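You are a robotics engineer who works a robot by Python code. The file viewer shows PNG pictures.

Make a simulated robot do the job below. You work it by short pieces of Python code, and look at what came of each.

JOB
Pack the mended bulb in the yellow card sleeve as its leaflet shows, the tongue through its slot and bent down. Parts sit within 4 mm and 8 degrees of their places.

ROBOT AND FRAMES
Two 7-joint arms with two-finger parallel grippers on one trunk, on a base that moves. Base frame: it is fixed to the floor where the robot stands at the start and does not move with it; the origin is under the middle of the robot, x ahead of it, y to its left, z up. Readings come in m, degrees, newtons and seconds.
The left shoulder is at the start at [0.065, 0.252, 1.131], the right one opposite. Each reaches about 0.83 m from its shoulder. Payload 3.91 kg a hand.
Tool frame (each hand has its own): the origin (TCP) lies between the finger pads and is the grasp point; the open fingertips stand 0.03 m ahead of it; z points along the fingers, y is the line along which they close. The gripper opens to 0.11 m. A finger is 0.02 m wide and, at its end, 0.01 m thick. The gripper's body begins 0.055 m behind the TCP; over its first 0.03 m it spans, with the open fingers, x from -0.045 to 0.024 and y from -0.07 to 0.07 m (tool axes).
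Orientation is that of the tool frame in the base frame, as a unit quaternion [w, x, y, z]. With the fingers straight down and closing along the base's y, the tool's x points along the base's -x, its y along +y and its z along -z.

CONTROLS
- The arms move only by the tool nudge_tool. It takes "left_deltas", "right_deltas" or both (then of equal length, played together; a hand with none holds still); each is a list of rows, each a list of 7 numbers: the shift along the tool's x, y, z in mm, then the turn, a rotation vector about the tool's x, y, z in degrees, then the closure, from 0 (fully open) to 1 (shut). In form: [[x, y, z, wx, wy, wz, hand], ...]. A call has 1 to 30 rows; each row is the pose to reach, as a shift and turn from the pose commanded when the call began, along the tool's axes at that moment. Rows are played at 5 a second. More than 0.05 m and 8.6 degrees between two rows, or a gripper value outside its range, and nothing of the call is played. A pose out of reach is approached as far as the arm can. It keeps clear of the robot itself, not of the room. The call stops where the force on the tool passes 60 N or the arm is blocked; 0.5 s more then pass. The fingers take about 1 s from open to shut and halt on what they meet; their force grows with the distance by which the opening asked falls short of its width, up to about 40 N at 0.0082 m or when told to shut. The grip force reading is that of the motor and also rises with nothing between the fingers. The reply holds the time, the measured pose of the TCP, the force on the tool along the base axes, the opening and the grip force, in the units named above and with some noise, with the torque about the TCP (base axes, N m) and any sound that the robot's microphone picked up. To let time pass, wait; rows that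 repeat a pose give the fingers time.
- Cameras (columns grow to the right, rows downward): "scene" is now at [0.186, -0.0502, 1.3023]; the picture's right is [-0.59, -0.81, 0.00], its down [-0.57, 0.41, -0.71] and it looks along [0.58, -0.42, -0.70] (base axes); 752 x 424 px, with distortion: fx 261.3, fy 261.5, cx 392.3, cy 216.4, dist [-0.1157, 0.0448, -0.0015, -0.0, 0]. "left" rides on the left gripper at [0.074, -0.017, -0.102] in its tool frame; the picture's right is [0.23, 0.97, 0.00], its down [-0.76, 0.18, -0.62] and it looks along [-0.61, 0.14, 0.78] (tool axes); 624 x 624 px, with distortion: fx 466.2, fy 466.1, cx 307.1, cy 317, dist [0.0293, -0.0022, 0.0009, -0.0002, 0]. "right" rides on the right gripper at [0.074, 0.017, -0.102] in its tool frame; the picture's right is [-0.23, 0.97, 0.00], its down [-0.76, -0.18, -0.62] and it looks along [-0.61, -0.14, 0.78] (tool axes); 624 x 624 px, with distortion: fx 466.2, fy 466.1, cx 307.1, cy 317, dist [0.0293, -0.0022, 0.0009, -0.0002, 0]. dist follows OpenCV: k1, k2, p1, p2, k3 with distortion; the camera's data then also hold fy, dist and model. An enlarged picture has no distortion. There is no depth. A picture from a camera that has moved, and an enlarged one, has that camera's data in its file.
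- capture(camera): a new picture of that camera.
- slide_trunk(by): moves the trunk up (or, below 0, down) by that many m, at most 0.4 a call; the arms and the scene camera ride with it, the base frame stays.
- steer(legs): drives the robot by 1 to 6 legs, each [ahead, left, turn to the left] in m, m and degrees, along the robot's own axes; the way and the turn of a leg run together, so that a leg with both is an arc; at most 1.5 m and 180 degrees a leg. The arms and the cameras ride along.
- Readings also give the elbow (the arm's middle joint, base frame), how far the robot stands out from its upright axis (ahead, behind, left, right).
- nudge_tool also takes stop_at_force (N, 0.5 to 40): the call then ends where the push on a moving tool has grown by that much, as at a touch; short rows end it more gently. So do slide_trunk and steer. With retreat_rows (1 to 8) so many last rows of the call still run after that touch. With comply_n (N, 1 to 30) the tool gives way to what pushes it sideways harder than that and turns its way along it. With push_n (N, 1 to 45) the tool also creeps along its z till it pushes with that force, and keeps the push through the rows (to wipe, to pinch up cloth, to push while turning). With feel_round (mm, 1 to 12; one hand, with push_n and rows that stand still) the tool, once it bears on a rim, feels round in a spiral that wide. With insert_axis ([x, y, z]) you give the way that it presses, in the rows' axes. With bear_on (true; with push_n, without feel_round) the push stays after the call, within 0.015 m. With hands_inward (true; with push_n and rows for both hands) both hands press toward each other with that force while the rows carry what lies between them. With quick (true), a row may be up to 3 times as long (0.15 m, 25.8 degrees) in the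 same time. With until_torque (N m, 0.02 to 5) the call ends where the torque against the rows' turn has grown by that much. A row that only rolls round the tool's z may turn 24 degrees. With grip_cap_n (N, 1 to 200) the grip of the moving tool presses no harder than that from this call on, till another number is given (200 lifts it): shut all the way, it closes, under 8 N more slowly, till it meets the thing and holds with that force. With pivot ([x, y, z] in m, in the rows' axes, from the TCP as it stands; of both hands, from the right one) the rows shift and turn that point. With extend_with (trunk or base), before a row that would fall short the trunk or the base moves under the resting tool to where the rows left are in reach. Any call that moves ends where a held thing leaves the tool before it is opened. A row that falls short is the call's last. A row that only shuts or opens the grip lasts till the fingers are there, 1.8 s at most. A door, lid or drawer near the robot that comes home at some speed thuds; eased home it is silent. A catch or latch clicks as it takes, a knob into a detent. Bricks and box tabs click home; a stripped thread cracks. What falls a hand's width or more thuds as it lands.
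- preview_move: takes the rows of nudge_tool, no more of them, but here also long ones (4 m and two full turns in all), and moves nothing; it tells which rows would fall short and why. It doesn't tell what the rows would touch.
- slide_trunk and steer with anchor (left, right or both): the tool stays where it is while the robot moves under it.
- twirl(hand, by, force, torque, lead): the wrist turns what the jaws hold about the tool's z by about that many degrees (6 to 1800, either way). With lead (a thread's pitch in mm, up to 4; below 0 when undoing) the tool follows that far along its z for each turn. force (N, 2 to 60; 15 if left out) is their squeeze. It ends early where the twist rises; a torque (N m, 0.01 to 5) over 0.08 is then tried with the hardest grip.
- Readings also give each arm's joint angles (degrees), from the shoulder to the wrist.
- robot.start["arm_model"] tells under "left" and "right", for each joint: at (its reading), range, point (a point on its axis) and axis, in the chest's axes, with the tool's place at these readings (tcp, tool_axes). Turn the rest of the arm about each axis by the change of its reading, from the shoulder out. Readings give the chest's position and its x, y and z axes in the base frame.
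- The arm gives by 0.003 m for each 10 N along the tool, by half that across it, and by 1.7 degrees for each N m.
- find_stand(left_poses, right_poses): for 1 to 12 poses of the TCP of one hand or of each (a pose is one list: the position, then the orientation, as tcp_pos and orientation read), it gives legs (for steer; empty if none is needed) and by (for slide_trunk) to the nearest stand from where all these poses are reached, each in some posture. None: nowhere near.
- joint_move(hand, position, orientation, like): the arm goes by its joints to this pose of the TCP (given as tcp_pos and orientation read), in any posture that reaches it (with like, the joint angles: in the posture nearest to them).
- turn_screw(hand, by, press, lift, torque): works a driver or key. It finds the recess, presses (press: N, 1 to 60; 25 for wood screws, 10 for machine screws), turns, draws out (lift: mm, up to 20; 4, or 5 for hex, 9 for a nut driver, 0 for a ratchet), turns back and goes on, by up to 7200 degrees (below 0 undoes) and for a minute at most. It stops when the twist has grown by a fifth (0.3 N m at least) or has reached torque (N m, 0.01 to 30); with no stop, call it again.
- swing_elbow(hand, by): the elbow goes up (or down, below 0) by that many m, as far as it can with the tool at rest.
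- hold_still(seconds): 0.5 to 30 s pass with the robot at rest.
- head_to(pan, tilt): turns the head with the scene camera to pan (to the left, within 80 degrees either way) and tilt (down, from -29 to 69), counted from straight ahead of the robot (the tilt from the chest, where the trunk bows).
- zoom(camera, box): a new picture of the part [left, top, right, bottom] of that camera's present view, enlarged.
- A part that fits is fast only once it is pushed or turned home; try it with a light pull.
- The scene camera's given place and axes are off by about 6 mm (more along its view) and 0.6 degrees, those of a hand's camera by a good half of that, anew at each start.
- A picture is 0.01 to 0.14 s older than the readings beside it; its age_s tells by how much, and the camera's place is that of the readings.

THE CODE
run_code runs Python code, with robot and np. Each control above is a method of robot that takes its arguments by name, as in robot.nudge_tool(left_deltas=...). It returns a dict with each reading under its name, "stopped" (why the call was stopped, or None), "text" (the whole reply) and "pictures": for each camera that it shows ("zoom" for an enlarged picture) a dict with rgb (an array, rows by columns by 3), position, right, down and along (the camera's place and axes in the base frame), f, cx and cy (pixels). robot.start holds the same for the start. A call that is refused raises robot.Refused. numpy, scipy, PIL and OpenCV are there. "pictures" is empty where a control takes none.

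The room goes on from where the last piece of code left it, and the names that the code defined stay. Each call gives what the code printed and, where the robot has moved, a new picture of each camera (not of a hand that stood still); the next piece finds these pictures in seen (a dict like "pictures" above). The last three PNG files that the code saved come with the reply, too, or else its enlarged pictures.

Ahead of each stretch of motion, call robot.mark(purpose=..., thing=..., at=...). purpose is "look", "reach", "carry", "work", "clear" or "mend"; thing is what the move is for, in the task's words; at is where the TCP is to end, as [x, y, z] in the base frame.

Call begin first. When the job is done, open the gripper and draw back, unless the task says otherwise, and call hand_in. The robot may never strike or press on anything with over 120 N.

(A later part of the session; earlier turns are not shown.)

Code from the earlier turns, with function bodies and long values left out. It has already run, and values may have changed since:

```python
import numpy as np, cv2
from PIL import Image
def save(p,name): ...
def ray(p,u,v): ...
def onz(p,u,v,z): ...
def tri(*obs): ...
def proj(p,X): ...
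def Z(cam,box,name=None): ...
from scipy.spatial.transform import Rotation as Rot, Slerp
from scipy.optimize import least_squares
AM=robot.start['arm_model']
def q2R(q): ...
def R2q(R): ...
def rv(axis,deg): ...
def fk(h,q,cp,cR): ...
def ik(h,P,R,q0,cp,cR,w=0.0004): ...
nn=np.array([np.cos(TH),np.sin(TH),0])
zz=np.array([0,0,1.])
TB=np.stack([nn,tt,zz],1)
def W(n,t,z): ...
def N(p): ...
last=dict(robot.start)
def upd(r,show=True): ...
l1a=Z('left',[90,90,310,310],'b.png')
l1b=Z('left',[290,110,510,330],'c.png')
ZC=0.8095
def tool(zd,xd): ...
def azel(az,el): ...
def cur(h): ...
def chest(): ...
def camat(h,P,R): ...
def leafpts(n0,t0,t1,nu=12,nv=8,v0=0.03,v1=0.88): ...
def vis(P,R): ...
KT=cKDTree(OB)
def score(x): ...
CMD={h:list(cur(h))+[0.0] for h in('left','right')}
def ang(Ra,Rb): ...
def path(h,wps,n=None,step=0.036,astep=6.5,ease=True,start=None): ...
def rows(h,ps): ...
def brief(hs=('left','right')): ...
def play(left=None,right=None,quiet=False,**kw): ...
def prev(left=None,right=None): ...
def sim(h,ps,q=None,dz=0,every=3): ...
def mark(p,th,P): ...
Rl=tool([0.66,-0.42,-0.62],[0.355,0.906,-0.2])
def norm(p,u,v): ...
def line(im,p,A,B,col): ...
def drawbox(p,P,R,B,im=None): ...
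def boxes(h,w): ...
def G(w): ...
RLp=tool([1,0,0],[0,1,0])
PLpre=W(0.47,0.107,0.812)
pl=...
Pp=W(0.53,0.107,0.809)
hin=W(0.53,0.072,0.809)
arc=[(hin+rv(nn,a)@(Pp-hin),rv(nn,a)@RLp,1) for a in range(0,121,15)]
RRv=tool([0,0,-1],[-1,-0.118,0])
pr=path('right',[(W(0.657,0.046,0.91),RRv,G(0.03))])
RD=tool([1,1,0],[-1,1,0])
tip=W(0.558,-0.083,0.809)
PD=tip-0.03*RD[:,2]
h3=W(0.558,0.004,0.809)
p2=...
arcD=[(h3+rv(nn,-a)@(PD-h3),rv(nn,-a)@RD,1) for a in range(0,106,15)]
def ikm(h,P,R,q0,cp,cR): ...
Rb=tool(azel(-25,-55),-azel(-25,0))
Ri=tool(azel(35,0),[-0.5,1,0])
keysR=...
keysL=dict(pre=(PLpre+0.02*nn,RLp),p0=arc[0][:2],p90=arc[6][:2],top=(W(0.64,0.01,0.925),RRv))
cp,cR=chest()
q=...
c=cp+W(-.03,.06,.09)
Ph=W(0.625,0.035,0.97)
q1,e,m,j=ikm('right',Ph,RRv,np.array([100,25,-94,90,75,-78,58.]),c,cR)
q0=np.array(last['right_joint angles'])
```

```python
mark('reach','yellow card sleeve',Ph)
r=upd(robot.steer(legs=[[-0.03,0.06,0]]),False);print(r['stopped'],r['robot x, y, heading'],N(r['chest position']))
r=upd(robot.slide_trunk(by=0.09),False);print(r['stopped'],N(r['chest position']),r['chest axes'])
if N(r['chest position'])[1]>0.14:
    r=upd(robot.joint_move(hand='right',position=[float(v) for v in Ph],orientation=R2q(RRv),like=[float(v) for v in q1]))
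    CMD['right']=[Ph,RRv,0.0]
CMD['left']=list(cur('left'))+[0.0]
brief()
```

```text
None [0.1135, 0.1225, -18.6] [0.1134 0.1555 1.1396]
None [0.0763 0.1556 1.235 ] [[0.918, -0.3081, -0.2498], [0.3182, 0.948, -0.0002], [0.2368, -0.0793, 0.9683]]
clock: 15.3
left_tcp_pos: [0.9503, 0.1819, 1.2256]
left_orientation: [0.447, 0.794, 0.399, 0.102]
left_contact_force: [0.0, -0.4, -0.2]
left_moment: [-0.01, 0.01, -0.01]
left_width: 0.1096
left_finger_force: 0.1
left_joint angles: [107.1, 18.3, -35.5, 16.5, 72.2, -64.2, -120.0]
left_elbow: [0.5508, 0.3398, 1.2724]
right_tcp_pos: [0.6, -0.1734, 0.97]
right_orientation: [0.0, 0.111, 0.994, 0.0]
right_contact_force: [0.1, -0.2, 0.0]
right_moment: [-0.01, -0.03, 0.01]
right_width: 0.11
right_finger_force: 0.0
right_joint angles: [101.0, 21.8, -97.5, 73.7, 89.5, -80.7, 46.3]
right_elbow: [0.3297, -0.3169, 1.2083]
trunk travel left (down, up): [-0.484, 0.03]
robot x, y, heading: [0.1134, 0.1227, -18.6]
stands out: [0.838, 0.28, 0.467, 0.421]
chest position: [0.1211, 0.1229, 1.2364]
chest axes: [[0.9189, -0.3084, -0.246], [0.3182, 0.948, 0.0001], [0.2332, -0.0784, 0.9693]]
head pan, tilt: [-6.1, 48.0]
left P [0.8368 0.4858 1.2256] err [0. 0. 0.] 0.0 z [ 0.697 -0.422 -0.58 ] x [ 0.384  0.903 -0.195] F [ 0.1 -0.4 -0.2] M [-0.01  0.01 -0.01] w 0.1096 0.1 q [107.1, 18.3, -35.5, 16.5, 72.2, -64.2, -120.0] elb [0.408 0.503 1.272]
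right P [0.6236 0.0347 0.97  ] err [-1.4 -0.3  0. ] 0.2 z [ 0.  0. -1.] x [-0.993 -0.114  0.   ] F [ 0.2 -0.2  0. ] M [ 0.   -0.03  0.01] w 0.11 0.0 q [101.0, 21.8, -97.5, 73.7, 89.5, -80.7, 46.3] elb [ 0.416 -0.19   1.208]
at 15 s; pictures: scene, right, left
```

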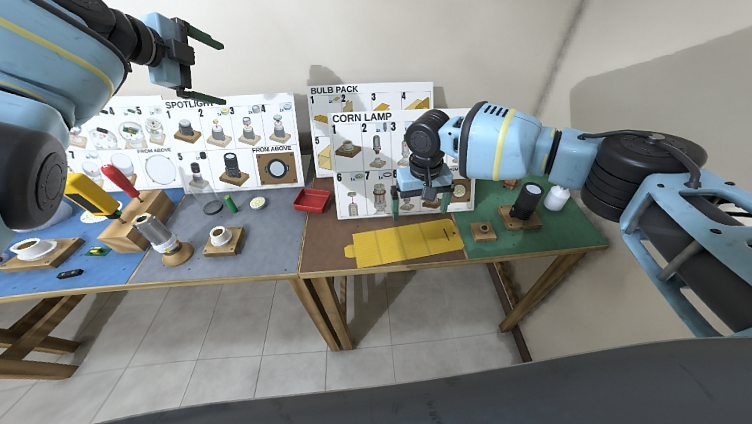

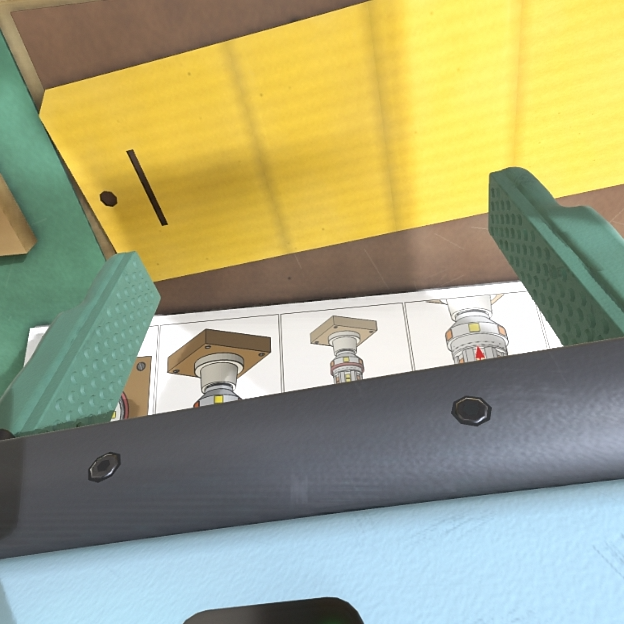

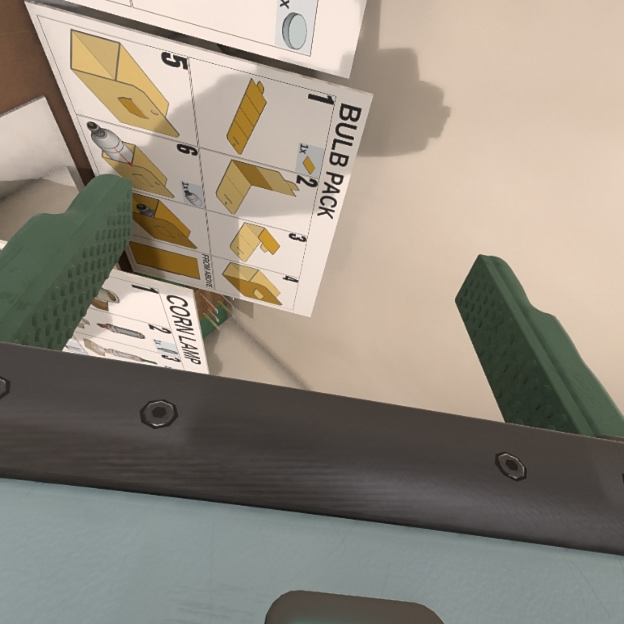

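```python
def mosaic(cam,box=None,tile=156,sc=3.0):
    """undistorted high-res picture stitched from zooms"""
    if box is None: box=[0,0,624,440]
    f0,cx0,cy0=(466.2,307.1,317.) if cam!='scene' else (261.3,392.3,216.4)
    Wd,Hd=int((box[2]-box[0])*sc),int((box[3]-box[1])*sc)
    K0=np.array([[f0*sc,0,(cx0-box[0])*sc],[0,f0*sc,(cy0-box[1])*sc],[0,0,1]])
    out=np.zeros((Hd,Wd,3),np.uint8);ps=[]
    tw=tile;th=tile if cam!='scene' else tile*0.56
    us=np.linspace(box[0],box[2]-tw,int(np.ceil((box[2]-box[0]-tw)/(tw*.93)))+1);vs=np.linspace(box[1],box[3]-th,int(np.ceil((box[3]-box[1]-th)/(th*.93)))+1)
    for u in us:
        for v in vs:
            p=Z(cam,[int(u),int(v),int(u+tw),int(v+th)]);ps.append(p)
            K=np.array([[p['f'],0,p['cx']],[0,p['f'],p['cy']],[0,0,1]]);M=K0@np.linalg.inv(K)
            w=cv2.warpPerspective(np.asarray(p['rgb']),M,(Wd,Hd),flags=cv2.INTER_LINEAR)
            mk=np.zeros(p['rgb'].shape[:2],np.uint8);mk[2:-2,2:-2]=1
            m=cv2.warpPerspective(mk,M,(Wd,Hd),flags=cv2.INTER_NEAREST);out[m>0]=w[m>0]
    d={k:np.mean([p[k] for p in ps],0) for k in('position','right','down','along')}
    d.update(rgb=out,f=K0[0,0],cx=K0[0,2],cy=K0[1,2],cam=cam)
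    if cam!='scene': d['tcp']=cur(cam)
    return d
def topdown(p,z,nr,tr,res=0.00025,grid=True):
    ns=np.arange(nr[1],nr[0],-res);ts=np.arange(tr[1],tr[0],-res)
    NN,TT=np.meshgrid(ns,ts,indexing='ij');X=np.stack([NN,TT,np.full_like(NN,z)],-1)@TB.T-p['position']
    zc=X@p['along'];u=p['cx']+p['f']*(X@p['right'])/zc;v=p['cy']+p['f']*(X@p['down'])/zc
    im=cv2.remap(np.asarray(p['rgb']),u.astype(np.float32),v.astype(np.float32),cv2.INTER_LINEAR)
    if grid:
        for n in np.arange(np.ceil(nr[0]*50)/50,nr[1],0.02):
            y=int((nr[1]-n)/res);cv2.putText(im,f'{n:.2f}',(2,y),0,0.4,(0,0,255))
            for t in np.arange(np.ceil(tr[0]*50)/50,tr[1],0.02):
                x=int((tr[1]-t)/res);cv2.drawMarker(im,(x,y),(0,0,255),0,5);cv2.putText(im,f'{t:.2f}',(x-14,12),0,0.4,(0,0,255))
    return im
mR1=mosaic('right');save(mR1,'a.png')
mS1=mosaic('scene',[320,200,500,290],tile=110,sc=7)
Image.fromarray(topdown(mR1,ZC,(0.55,0.75),(-0.13,0.25))).save('b.png')
Image.fromarray(topdown(mS1,ZC,(0.55,0.75),(-0.13,0.25))).save('c.png')
```

```text
at 15 s; pictures: a.png, b.png, c.png
```

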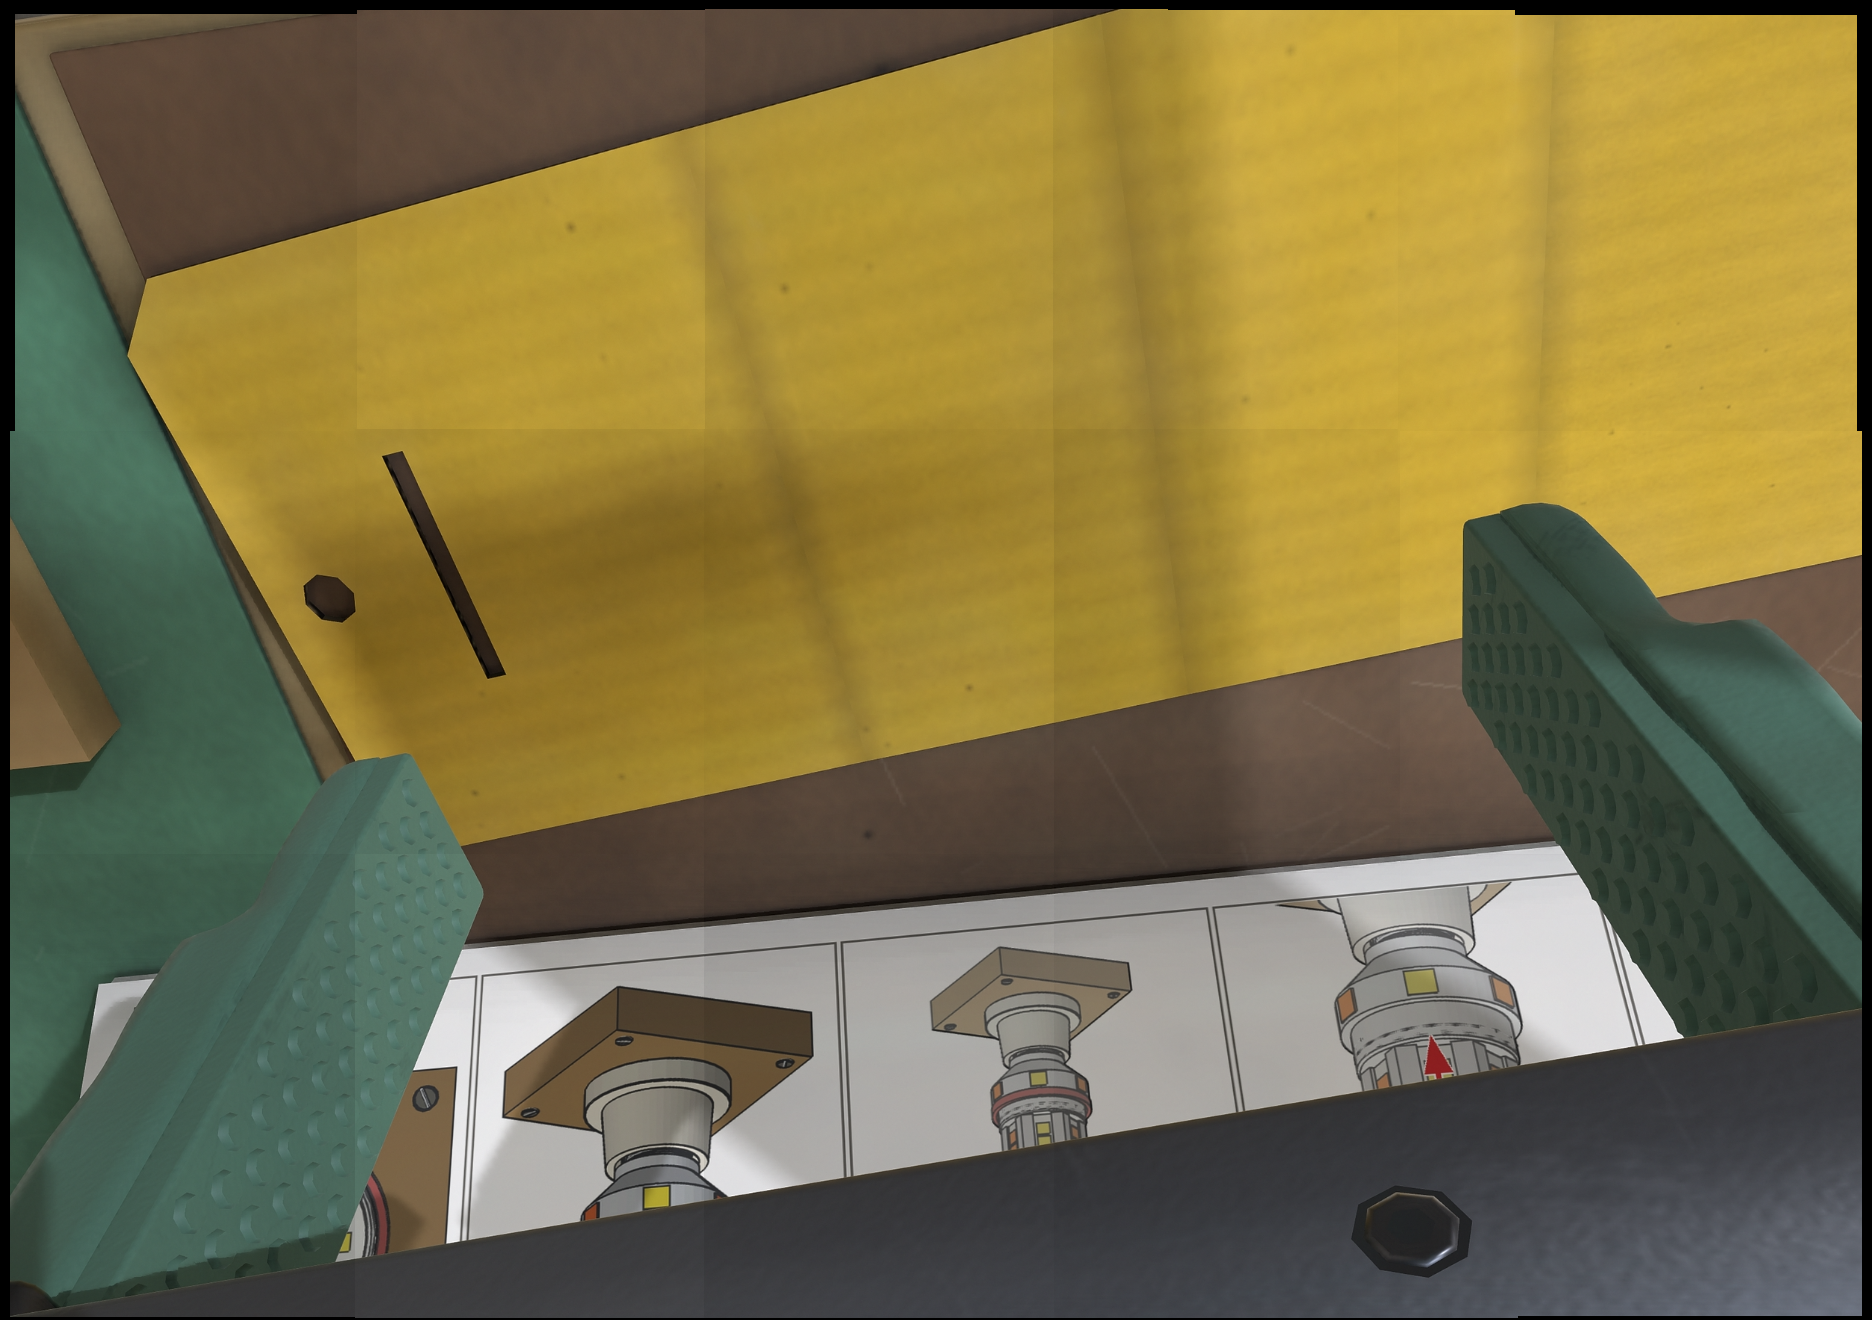

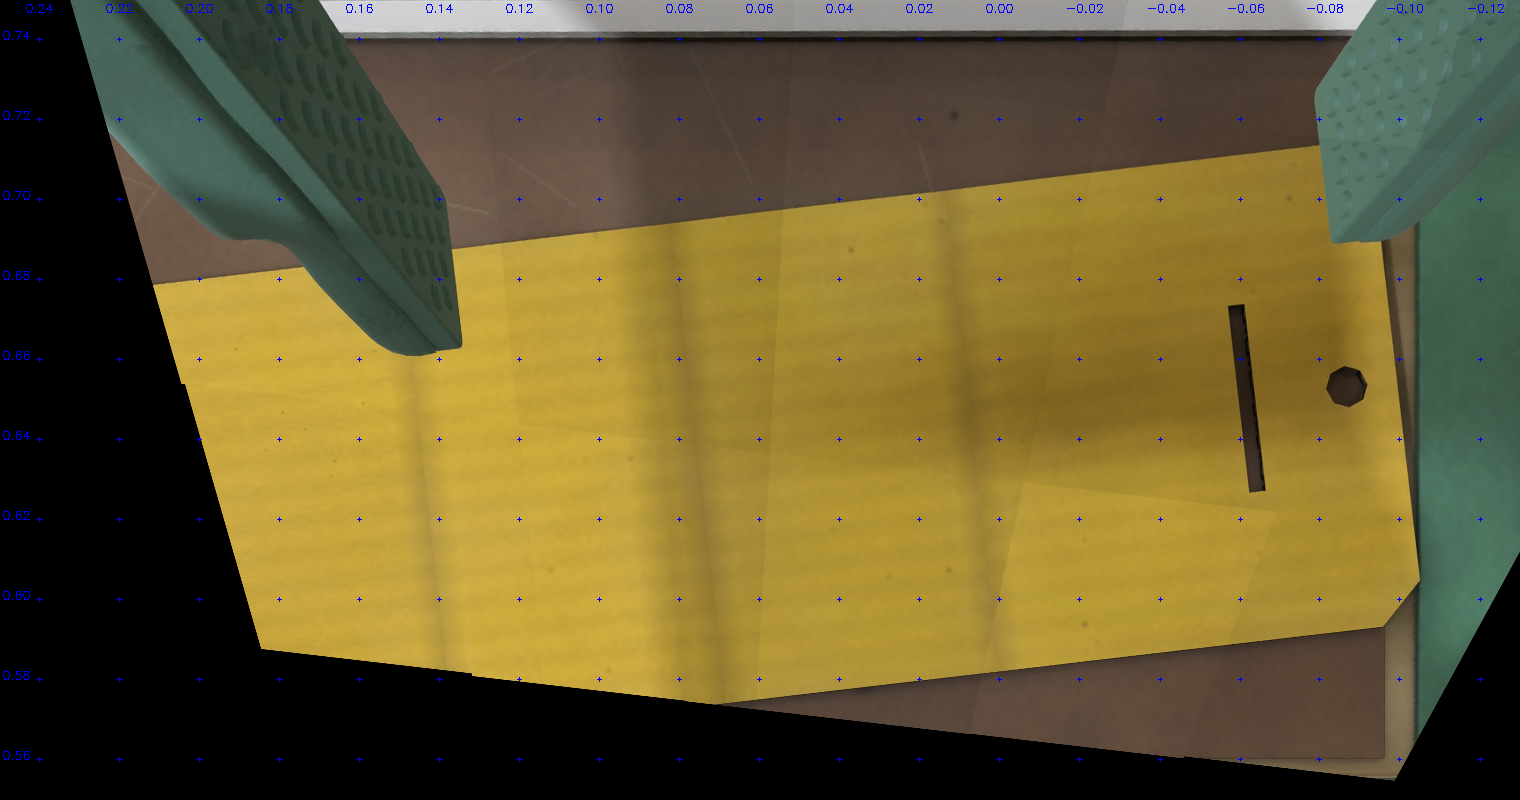

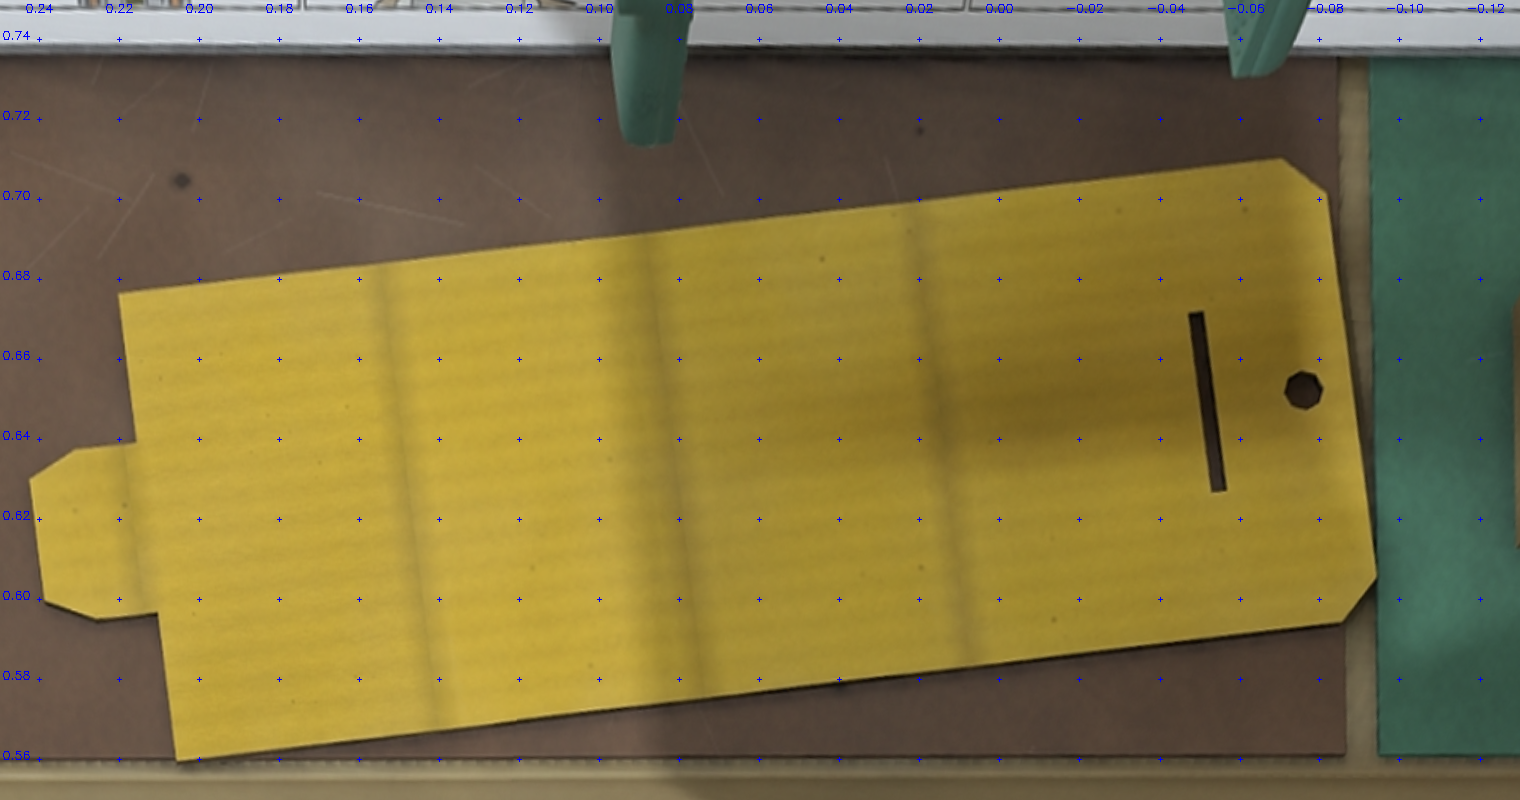

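```python
def surf(B,d=0.008):
    out=[]
    for c,hs in B:
        ax=[np.linspace(-a,a,max(2,int(2*a/d)+2)) for a in hs]
        g=np.stack(np.meshgrid(*ax,indexing='ij'),-1).reshape(-1,3)
        out.append(c+g[(np.abs(np.abs(g)-hs)<1e-9).any(1)])
    return np.vstack(out)
def sdist(X,P,R,B):
    Y=(X-P)@R;m=1
    for c,hs in B:
        q=np.abs(Y-c)-hs;m=min(m,(np.linalg.norm(np.maximum(q,0),axis=1)+np.minimum(q.max(1),0)).min())
    return m
ZTAB=0.815;NE=0.556
def room(): return [(np.array([NE+0.3,0,ZTAB-0.015]),np.array([0.3,1.0,0.015])),(np.array([0.645,-0.16,ZTAB+.012]),np.array([0.032,0.032,0.014])),(np.array([0.69,-0.3,ZTAB+.07]),np.array([0.04,0.04,0.07])),(np.array([0.5,-0.66,1]),np.array([1,0.1,1]))]
def clear(l,r):
    o=[]
    X={h:ps[0]+surf(boxes(h,0.11*(1-ps[2])))@ps[1].T for h,ps in(('left',l),('right',r))}
    o.append(sdist(X['left'],r[0],r[1],boxes('right',0.11*(1-r[2]))))
    for h in X: o.append(min(sdist(X[h],np.zeros(3),TB,room()),KT.query(N(X[h]))[0].min()))
    return np.round(np.array(o)*1000).astype(int)
def clears(left=None,right=None):
    left=left or [tuple(CMD['left'])];right=right or [tuple(CMD['right'])]
    m=max(len(left),len(right));left=left+[left[-1]]*(m-len(left));right=right+[right[-1]]*(m-len(right))
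    C=np.array([clear(a,b) for a,b in zip(left,right)]).T
    for n,c in zip(('hand-hand','L-room','R-room'),C): print(n,list(map(int,c)))
def sl(Ra,Rb,s): return Slerp([0,1],Rot.from_matrix([Ra,Rb]))(s).as_matrix()
Rc=CMD['left'][1]
PLpre=W(0.475,0.109,0.818)
pl=path('left',[(W(0.63,0.34,1.06),sl(Rc,RLp,0.42),G(0.07)),(W(0.505,0.19,0.895),sl(Rc,RLp,0.82),G(0.035)),(PLpre,RLp,G(0.026))])
pr=path('right',[(W(0.648,0.042,0.91),RRv,G(0.04)),(W(0.653,0.043,0.862),RRv,G(0.034))],n=len(pl))
print(len(pl));prev(left=pl,right=pr);clears(pl,pr);sim('left',pl)
```

```text
21
every row is in reach
hand-hand [397, 376, 352, 329, 305, 283, 263, 244, 226, 209, 191, 175, 158, 142, 129, 119, 114, 115, 115, 120, 126]
L-room [226, 217, 209, 203, 196, 193, 193, 193, 193, 182, 164, 145, 126, 106, 87, 69, 54, 43, 42, 48, 51]
R-room [123, 118, 113, 108, 102, 97, 92, 86, 81, 76, 70, 65, 59, 53, 48, 42, 36, 30, 25, 20, 17]
0 [  99.   24.  -36.   37.   70.  -65. -109.] 0.0 0.0 elb [0.4  0.53 1.23] wr [0.69 0.56 1.33]
3 [ 77.  36. -36.  81.  59. -60. -80.] 0.0 0.0 elb [0.35 0.59 1.12] wr [0.61 0.5  1.26]
6 [ 60.  39. -35. 105.  37. -57. -60.] 0.0 0.0 elb [0.3  0.61 1.06] wr [0.52 0.44 1.19]
9 [ 44.  34. -36. 119.  10. -58. -48.] 0.0 0.0 elb [0.25 0.58 0.99] wr [0.45 0.38 1.12]
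12 [ 28.  24. -41. 121. -21. -55. -41.] 0.0 0.0 elb [0.19 0.53 0.93] wr [0.38 0.31 1.03]
15 [ 17.  12. -47. 111. -54. -48. -26.] 0.0 0.0 elb [0.12 0.46 0.9 ] wr [0.33 0.23 0.95]
18 [ 17.   2. -56.  88. -85. -54.   1.] 0.0 0.0 elb [0.12 0.4  0.9 ] wr [0.3  0.15 0.86]
20 [ 19.  -3. -61.  74. -93. -60.  12.] 0.0 0.0 elb [0.13 0.36 0.9 ] wr [0.29 0.11 0.82]
at 15 s; pictures: scene
```

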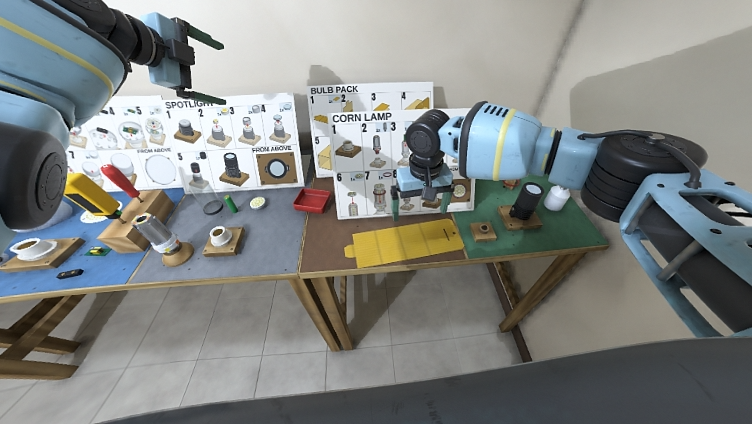

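```python
mark('reach','yellow card sleeve',pr[-1][0])
play(left=pl,right=pr)
mR2=mosaic('right');save(mR2,'a.png')
mL2=mosaic('left');save(mL2,'b.png')
```

```text
t 20.1 stopped: None ["left joints allow a turn about the tool's z of: [180.0, -160.0]", "right joints allow a turn about the tool's z of: [130.0, -200.0]"] trunk [-0.484, 0.03]
left P [0.4756 0.1106 0.817 ] err [ 0.6  1.6 -1. ] 0.2 z [ 1.    -0.001  0.002] x [0.001 1.    0.002] F [-0.2 -0.1 -0.3] M [ 0.   -0.04 -0.02] w 0.027 0.0 q [21.9, -1.5, -64.9, 74.3, -89.4, -63.4, 12.5] elb [0.147 0.375 0.903]
right P [0.6525 0.0435 0.8612] err [-0.5  0.5 -0.8] 0.2 z [ 0.002  0.    -1.   ] x [-0.993 -0.114 -0.002] F [-0.1  0.6  0.3] M [ 0.04  0.01 -0.01] w 0.0337 0.1 q [90.6, 12.2, -100.0, 52.8, 86.8, -71.7, 36.5] elb [ 0.42  -0.133  1.148]
at 20 s; pictures: scene, right, left, a.png, b.png
```

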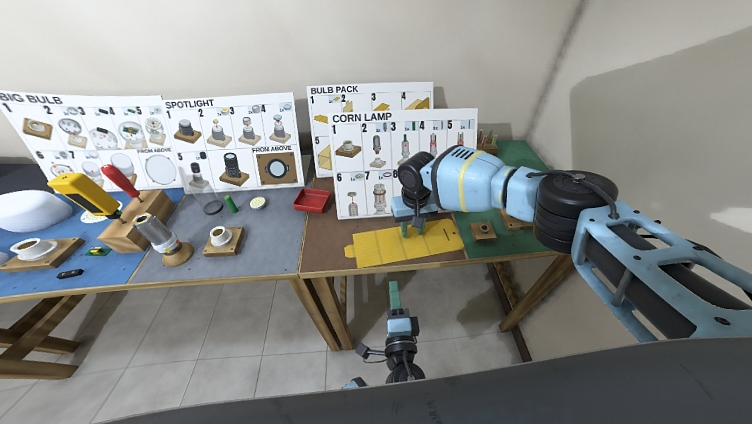

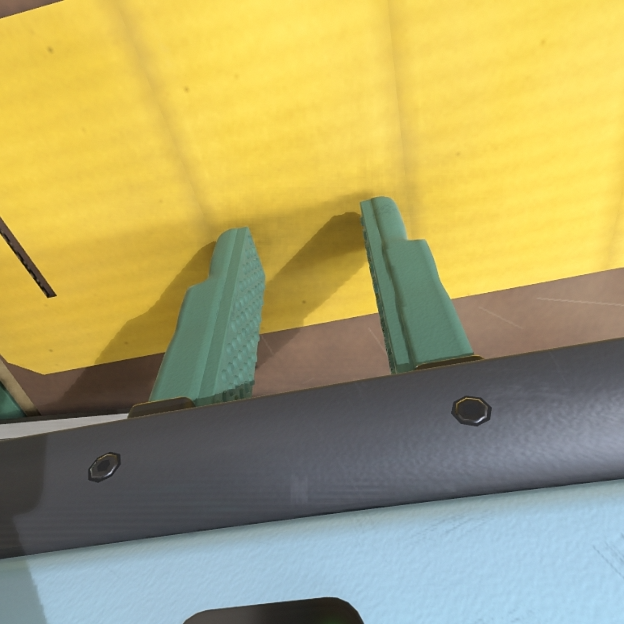

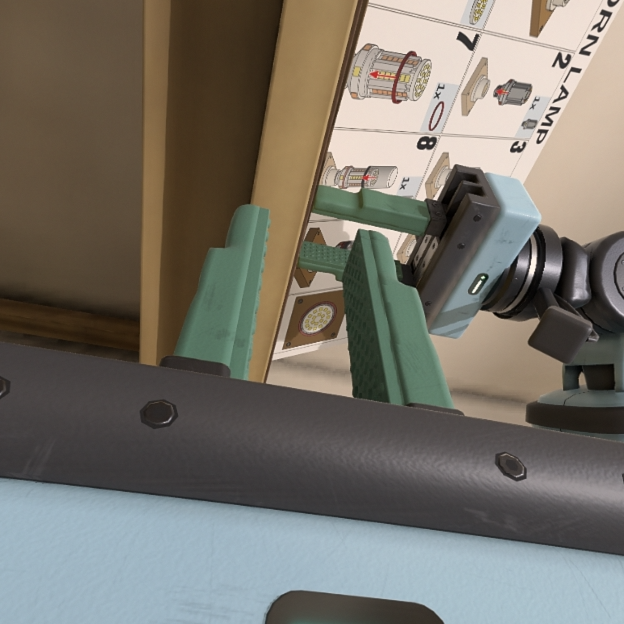

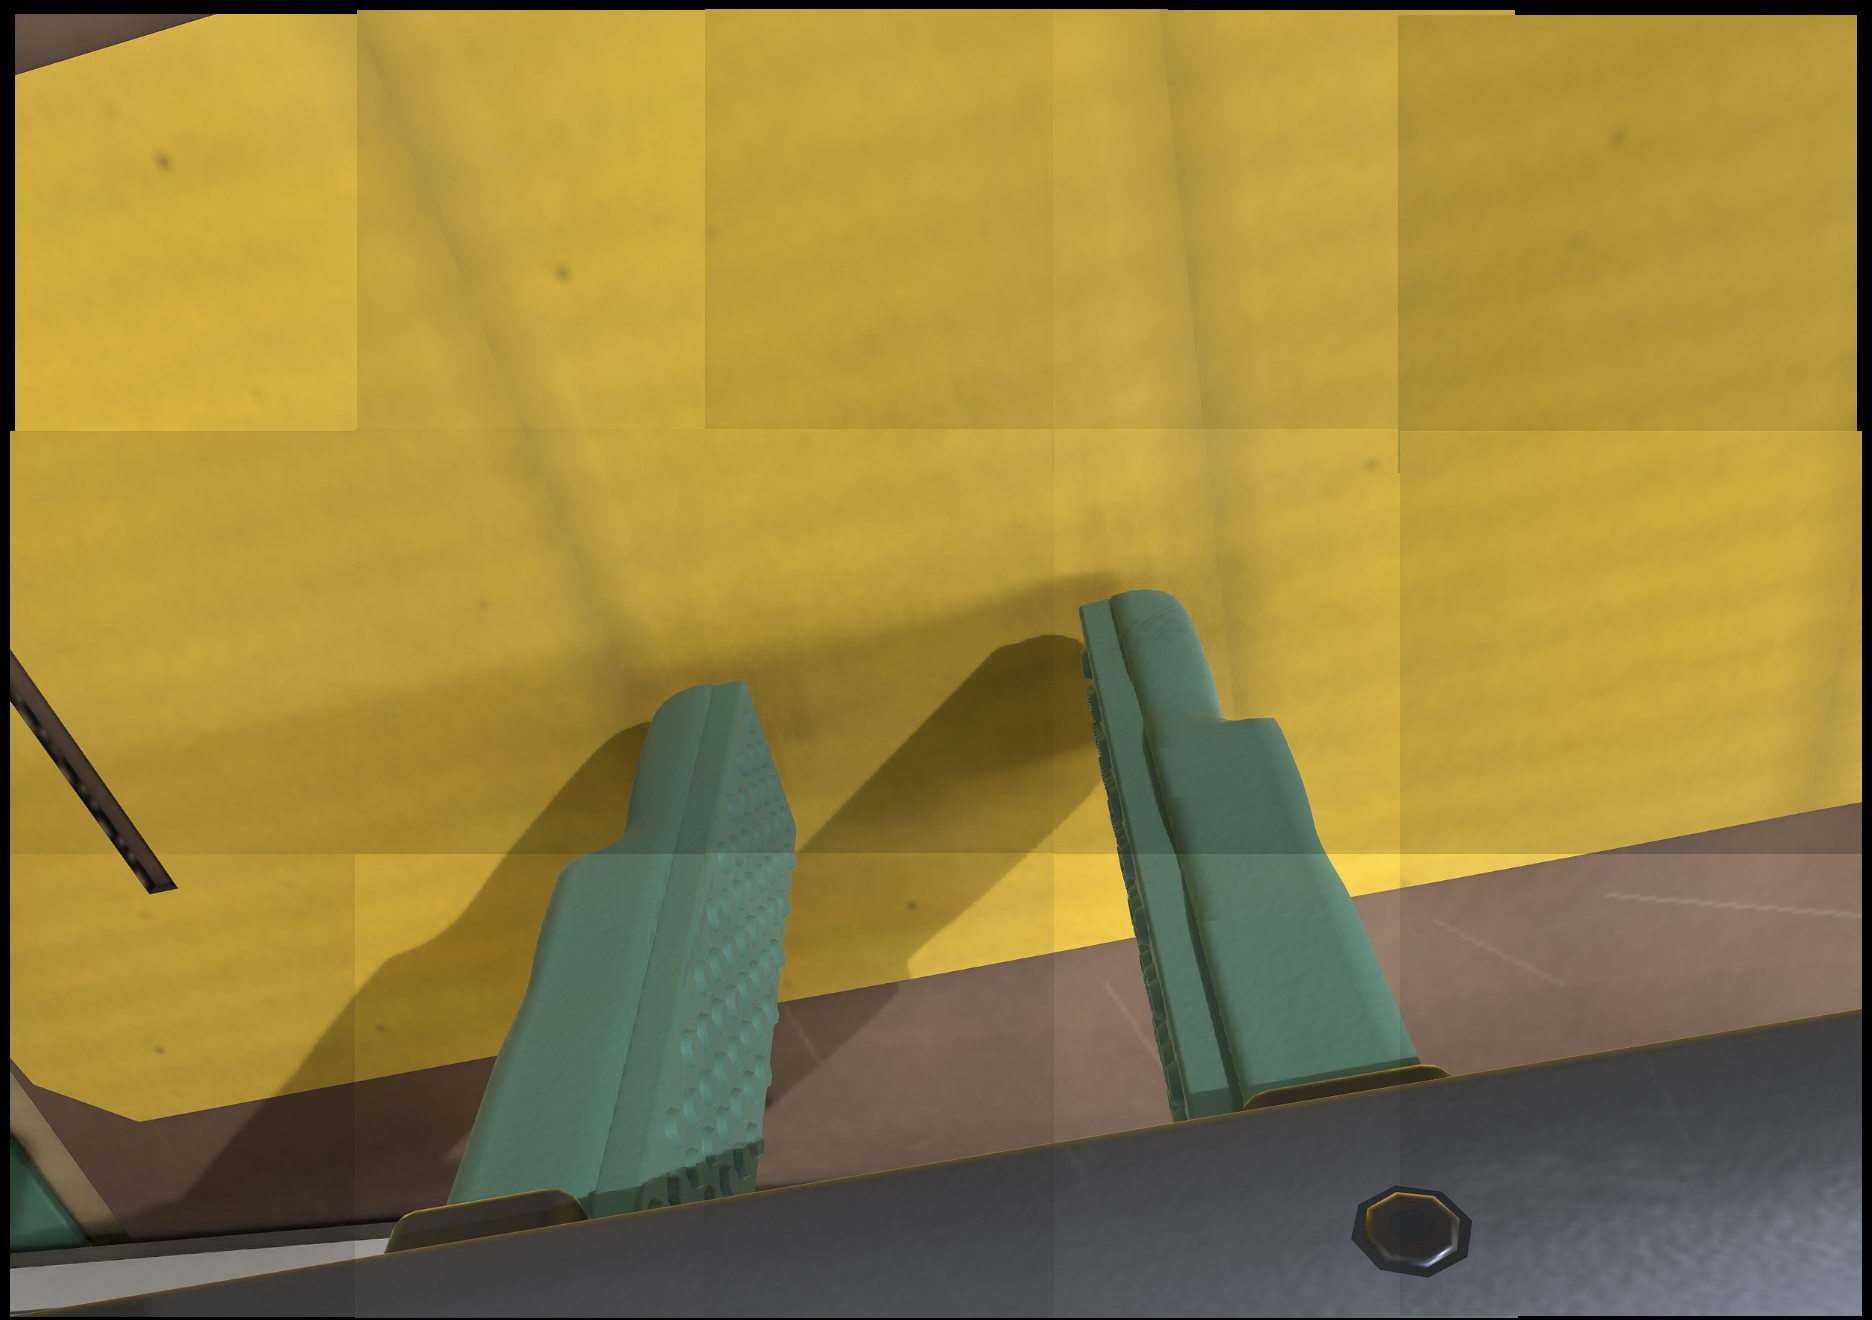

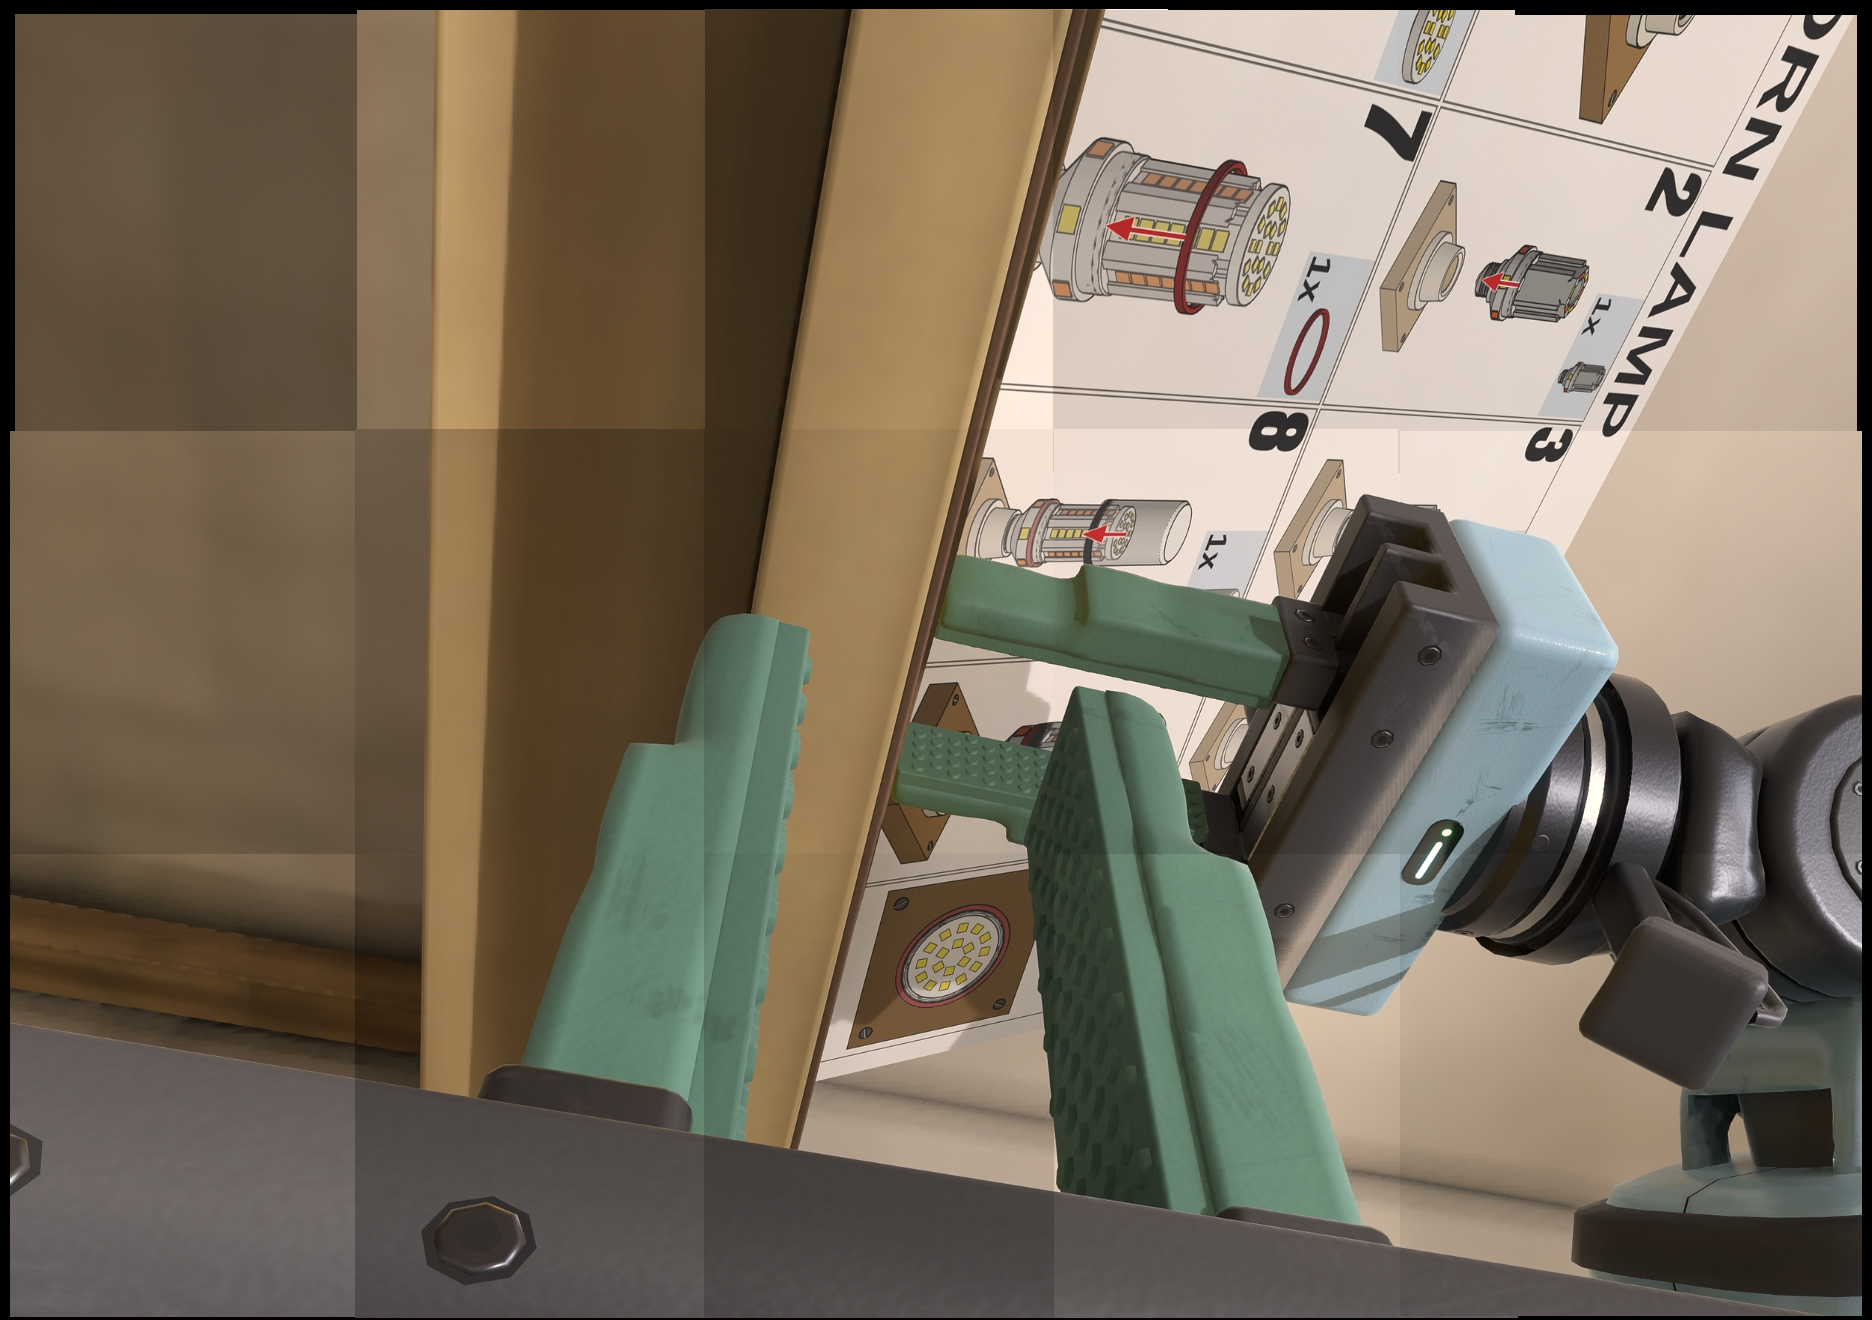

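```python
for a,b in[((571,227),(163,161)),((784,288),(562,273)),((969,688),(912,905)),((1245,399),(1372,464)),((475,793),(159,1050)),((488,678),(150,894)),((505.5,674.5),(178,888)),((1371,215),(1619,138))]:
    X,e=tri((mR1,*a),(mR2,*b));print(N(X),e)
def onn(p,u,v,n):
    o,r=ray(p,u,v);return o+r*(n-o@nn)/(r@nn)
for uv in[(1074,10),(1088,10),(1103,10),(795,1148),(930,620),(750,612)]: print(uv,N(onn(mL2,*uv,0.56)))
# finger corners in tool frame
for p,uvs in((mR2,[(743,680),(1079,607),(797,830)]),(mR1,[(412,754),(483,893),(1464,522),(1462,695)]),(mL2,[(810,628),(1075,687),(1025,835)])):
    P,R=p['tcp']
    for uv in uvs:
        o,r=ray(p,*uv);o=R.T@(o-P);r=R.T@r;print(p['cam'],o+r*(0.03-o[2])/r[2])
```

```text
[ 0.5915 -0.0179  0.8212] [0.0005, 0.0005]
[0.605  0.0141 0.8188] [0.0005, 0.0005]
[0.6845 0.0377 0.8157] [0.0001, 0.0001]
[0.6307 0.0903 0.8226] [0.0006, 0.0006]
[ 0.6941 -0.0673  0.8204] [0.0002, 0.0002]
[ 0.6686 -0.0564  0.8204] [0.0002, 0.0002]
[ 0.6686 -0.053   0.8196] [0.0002, 0.0002]
[0.6034 0.1079 0.8264] [0.0004, 0.0004]
(1074, 10) [0.56   0.1755 0.8209]
(1088, 10) [0.56   0.1759 0.8224]
(1103, 10) [0.56   0.1762 0.824 ]
(795, 1148) [ 0.56   -0.0106  0.822 ]
(930, 620) [0.56   0.1011 0.8221]
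(750, 612) [0.56   0.0966 0.7968]
right [ 0.0124 -0.0168  0.03  ]
right [0.0125 0.0183 0.03  ]
right [-0.0067 -0.0166  0.03  ]
right [ 0.0105 -0.0529  0.03  ]
right [-0.0082 -0.0532  0.03  ]
right [0.0112 0.0559 0.03  ]
right [-0.0077  0.0558  0.03  ]
left [ 0.0118 -0.0131  0.03  ]
left [0.0115 0.0151 0.03  ]
left [-0.0076  0.0151  0.03  ]
at 20 s; pictures: none, as the robot has not moved
```

```python
P,R,g=CMD['right']
pr=[(P+[0,0,-d],R,g) for d in[0.003,0.005,0.0062,0.007,0.0078,0.0086,0.0094,0.0102,0.011,0.012,0.013]]
mark('reach','yellow card sleeve',P+[0,0,-0.009])
r=play(right=pr,stop_at_force=2.5)
```

```text
t 22.1 stopped: stopped in row 8 (right hand): the force on the tool changed by as much as was asked; the commanded pose now lies on the row's line, as far along as the tool got ["right joints allow a turn about the tool's z of: [130.0, -200.0]", "stopped in row 8 (right hand): the force on the tool changed by as much as was asked; the commanded pose now lies on the row's line, as far along as the tool got"] trunk [-0.485, 0.03]
right P [0.6533 0.0436 0.8537] err [0. 0. 0.] 0.0 z [ 0.002  0.    -1.   ] x [-0.993 -0.114 -0.002] F [-0.2 -0.4  1.2] M [-0.02 -0.01  0.  ] w 0.0337 0.1 q [89.8, 11.8, -99.9, 51.8, 86.4, -71.2, 36.0] elb [ 0.417 -0.128  1.145]
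at 22 s; pictures: scene, right
```

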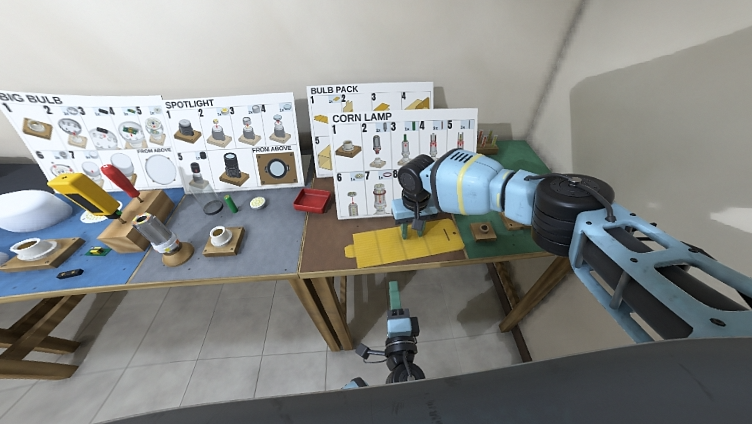

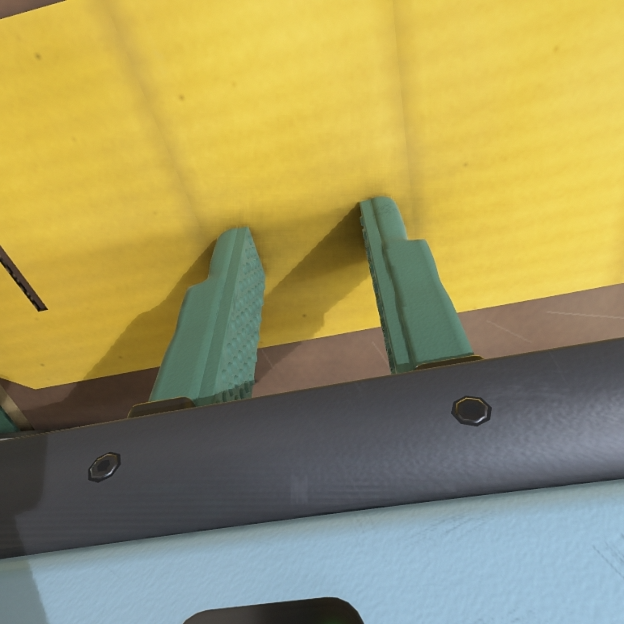

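```python
ZC=0.8237;ZTAB=0.822
f=lambda p,u,v,z=None: N(onz(p,u,v,ZC if z is None else z))[:2]
pts=dict(fr=f(mR1,147,278.5),fr2=f(mR1,127.5,356),fe=f(mR1,1118,10),be1=f(mR1,462,845),be2=f(mR1,1860,556),s1=f(mR1,382.5,456.5),s2=f(mR1,402.5,451.5),s3=f(mR1,488,678),s4=f(mR1,505.5,674.5),c3=f(mR1,760,400),c2=f(mR1,1146,350),c1=f(mR1,1545,300),hole=f(mR1,330,598))
a0=(pts['fe']-pts['fr']);a0/=np.linalg.norm(a0);b0=np.array([a0[1],-a0[0]]);print('yaw',np.degrees(np.arctan2(b0[1],b0[0])))
for k,v in pts.items(): print(k,v,np.round([(v-pts['fr2'])@a0*1000,(v-pts['fr'])@b0*1000],1))
print('mat corner',f(mR1,50,54,.822),'edge',f(mR1,15,22,.821))
print('R2')
for k,uv in dict(c3a=(375,60),c3b=(585,580),c2a=(1163,20),c2b=(1232,700),s3=(150,894),s4=(178,888),br=(140,1121),br2=(33,1084),fe=(15,75),be=(1860,803)).items():
    v=f(mR2,*uv);print(k,v,np.round([(v-pts['fr2'])@a0*1000,(v-pts['fr'])@b0*1000],1))
print('L1')
o=f(l1a,49,145);ob=f(l1a,81,111);aa=f(l1b,549,187.5)-ob;aa/=np.linalg.norm(aa);bb=np.array([aa[1],-aa[0]])
for n,(p,u,v) in dict(fl=(l1b,549,187.5),bl=(l1b,427,517),trf=(l1b,506,305),trb=(l1b,461,424),tf=(l1b,584,334),tf2=(l1b,553,311),tb2=(l1b,506,429),tcf=(l1b,515,306),tcb=(l1b,471,425),c1f=(l1b,324,160),c1b=(l1b,240,496),c2f=(l1b,96,130),c2b=(l1b,48,476),c3f=(l1a,425,156),c3b=(l1a,414,510),br=(l1a,124,480),s1=(l1a,182,250),s2=(l1a,196,251),s3=(l1a,193,390),s4=(l1a,206,391)).items():
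    v=f(p,u,v);print(n,np.round([(v-o)@aa*1000,(v-ob)@bb*1000],1))
```

```text
yaw 6.612875889930505
fr [ 0.5911 -0.0879] [10.  0.]
fr2 [ 0.6021 -0.0967] [ 0. 10.]
fe [0.5728 0.0697] [168.7  -0. ]
be1 [ 0.7047 -0.0725] [ 12.2 114.6]
be2 [0.6721 0.2026] [289.2 113.9]
s1 [ 0.6233 -0.0602] [33.9 35.3]
s2 [ 0.6229 -0.0564] [37.7 35.3]
s3 [ 0.6672 -0.055 ] [33.9 79.4]
s4 [ 0.6669 -0.0514] [37.6 79.5]
c3 [0.6214 0.0074] [101.2  41.2]
c2 [0.6208 0.0731] [166.5  48.1]
c1 [0.6205 0.1381] [231.2  55.3]
hole [ 0.6477 -0.0793] [12.1 57.3]
mat corner [ 0.56  -0.089] edge [ 0.5557 -0.0927]
R2
c3a [0.5857 0.0045] [102.4   5.3]
c3b [0.6326 0.0098] [102.3  52.5]
c2a [0.5905 0.07  ] [166.9  17.6]
c2b [0.6545 0.0771] [166.6  82. ]
s3 [ 0.6662 -0.0539] [35.1 78.6]
s4 [ 0.6657 -0.0501] [39.  78.5]
br [ 0.7037 -0.0734] [ 11.5 113.6]
br2 [ 0.6952 -0.0846] [  1.3 103.8]
fe [ 0.5833 -0.026 ] [72.4 -0.6]
be [0.6764 0.15  ] [236.6 112.2]
L1
fl [297.6  -0. ]
bl [298. 116.]
trf [297.8  36.9]
trb [297.7  79.1]
tf [324.9  43.2]
tf2 [312.7  37. ]
tb2 [312.7  79.1]
tcf [300.7  36.8]
tcb [301.  79.]
c1f [231.9   0.4]
c1b [233.2 115.7]
c2f [167.    0.2]
c2b [168.4 115.9]
c3f [101.4   0.2]
c3b [102.3 115.4]
br [  9.5 115.8]
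s1 [33.7 35.7]
s2 [37.6 35.5]
s3 [33.7 80.4]
s4 [37.7 80.2]
at 22 s; pictures: none, as the robot has not moved
```

```python
C0=np.array([0.635,0.0406]);YAW0=6.6
P,R,g=CMD['right'];P=P.copy()
s0=(P+[0,0,-0.0012],R,g)
pr=[s0]+path('right',[(W(0.6065,0.042,s0[0][2]),rv(zz,-6.6)@R,g)],n=9,start=s0)
pl=path('left',[(W(0.519,0.1055,0.8237),RLp,G(0.02))],n=10)
mark('work','yellow card sleeve',pr[-1][0])
r=play(left=pl,right=pr)
```

```text
t 24.5 stopped: None ["left joints allow a turn about the tool's z of: [190.0, -150.0]", "right joints allow a turn about the tool's z of: [120.0, -220.0]"] trunk [-0.485, 0.03]
left P [0.5226 0.1086 0.8237] err [3.6 3.1 0. ] 0.2 z [ 1.    -0.001  0.002] x [0.001 1.    0.002] F [-0.5  0.7  0.3] M [-0.02  0.   -0.02] w 0.021 0.2 q [26.8, -3.9, -62.4, 69.1, -87.3, -60.1, 13.3] elb [0.175 0.358 0.913]
right P [0.6067 0.0418 0.853 ] err [ 0.2 -0.2  0.5] 0.2 z [ 0.006  0.001 -1.   ] x [-1.     0.001 -0.006] F [-0.7  0.3  0.3] M [ 0.02  0.02 -0.01] w 0.0337 0.1 q [90.1, 19.4, -100.8, 70.0, 82.1, -71.0, 53.9] elb [ 0.411 -0.175  1.147]
at 25 s; pictures: scene, right, left
```

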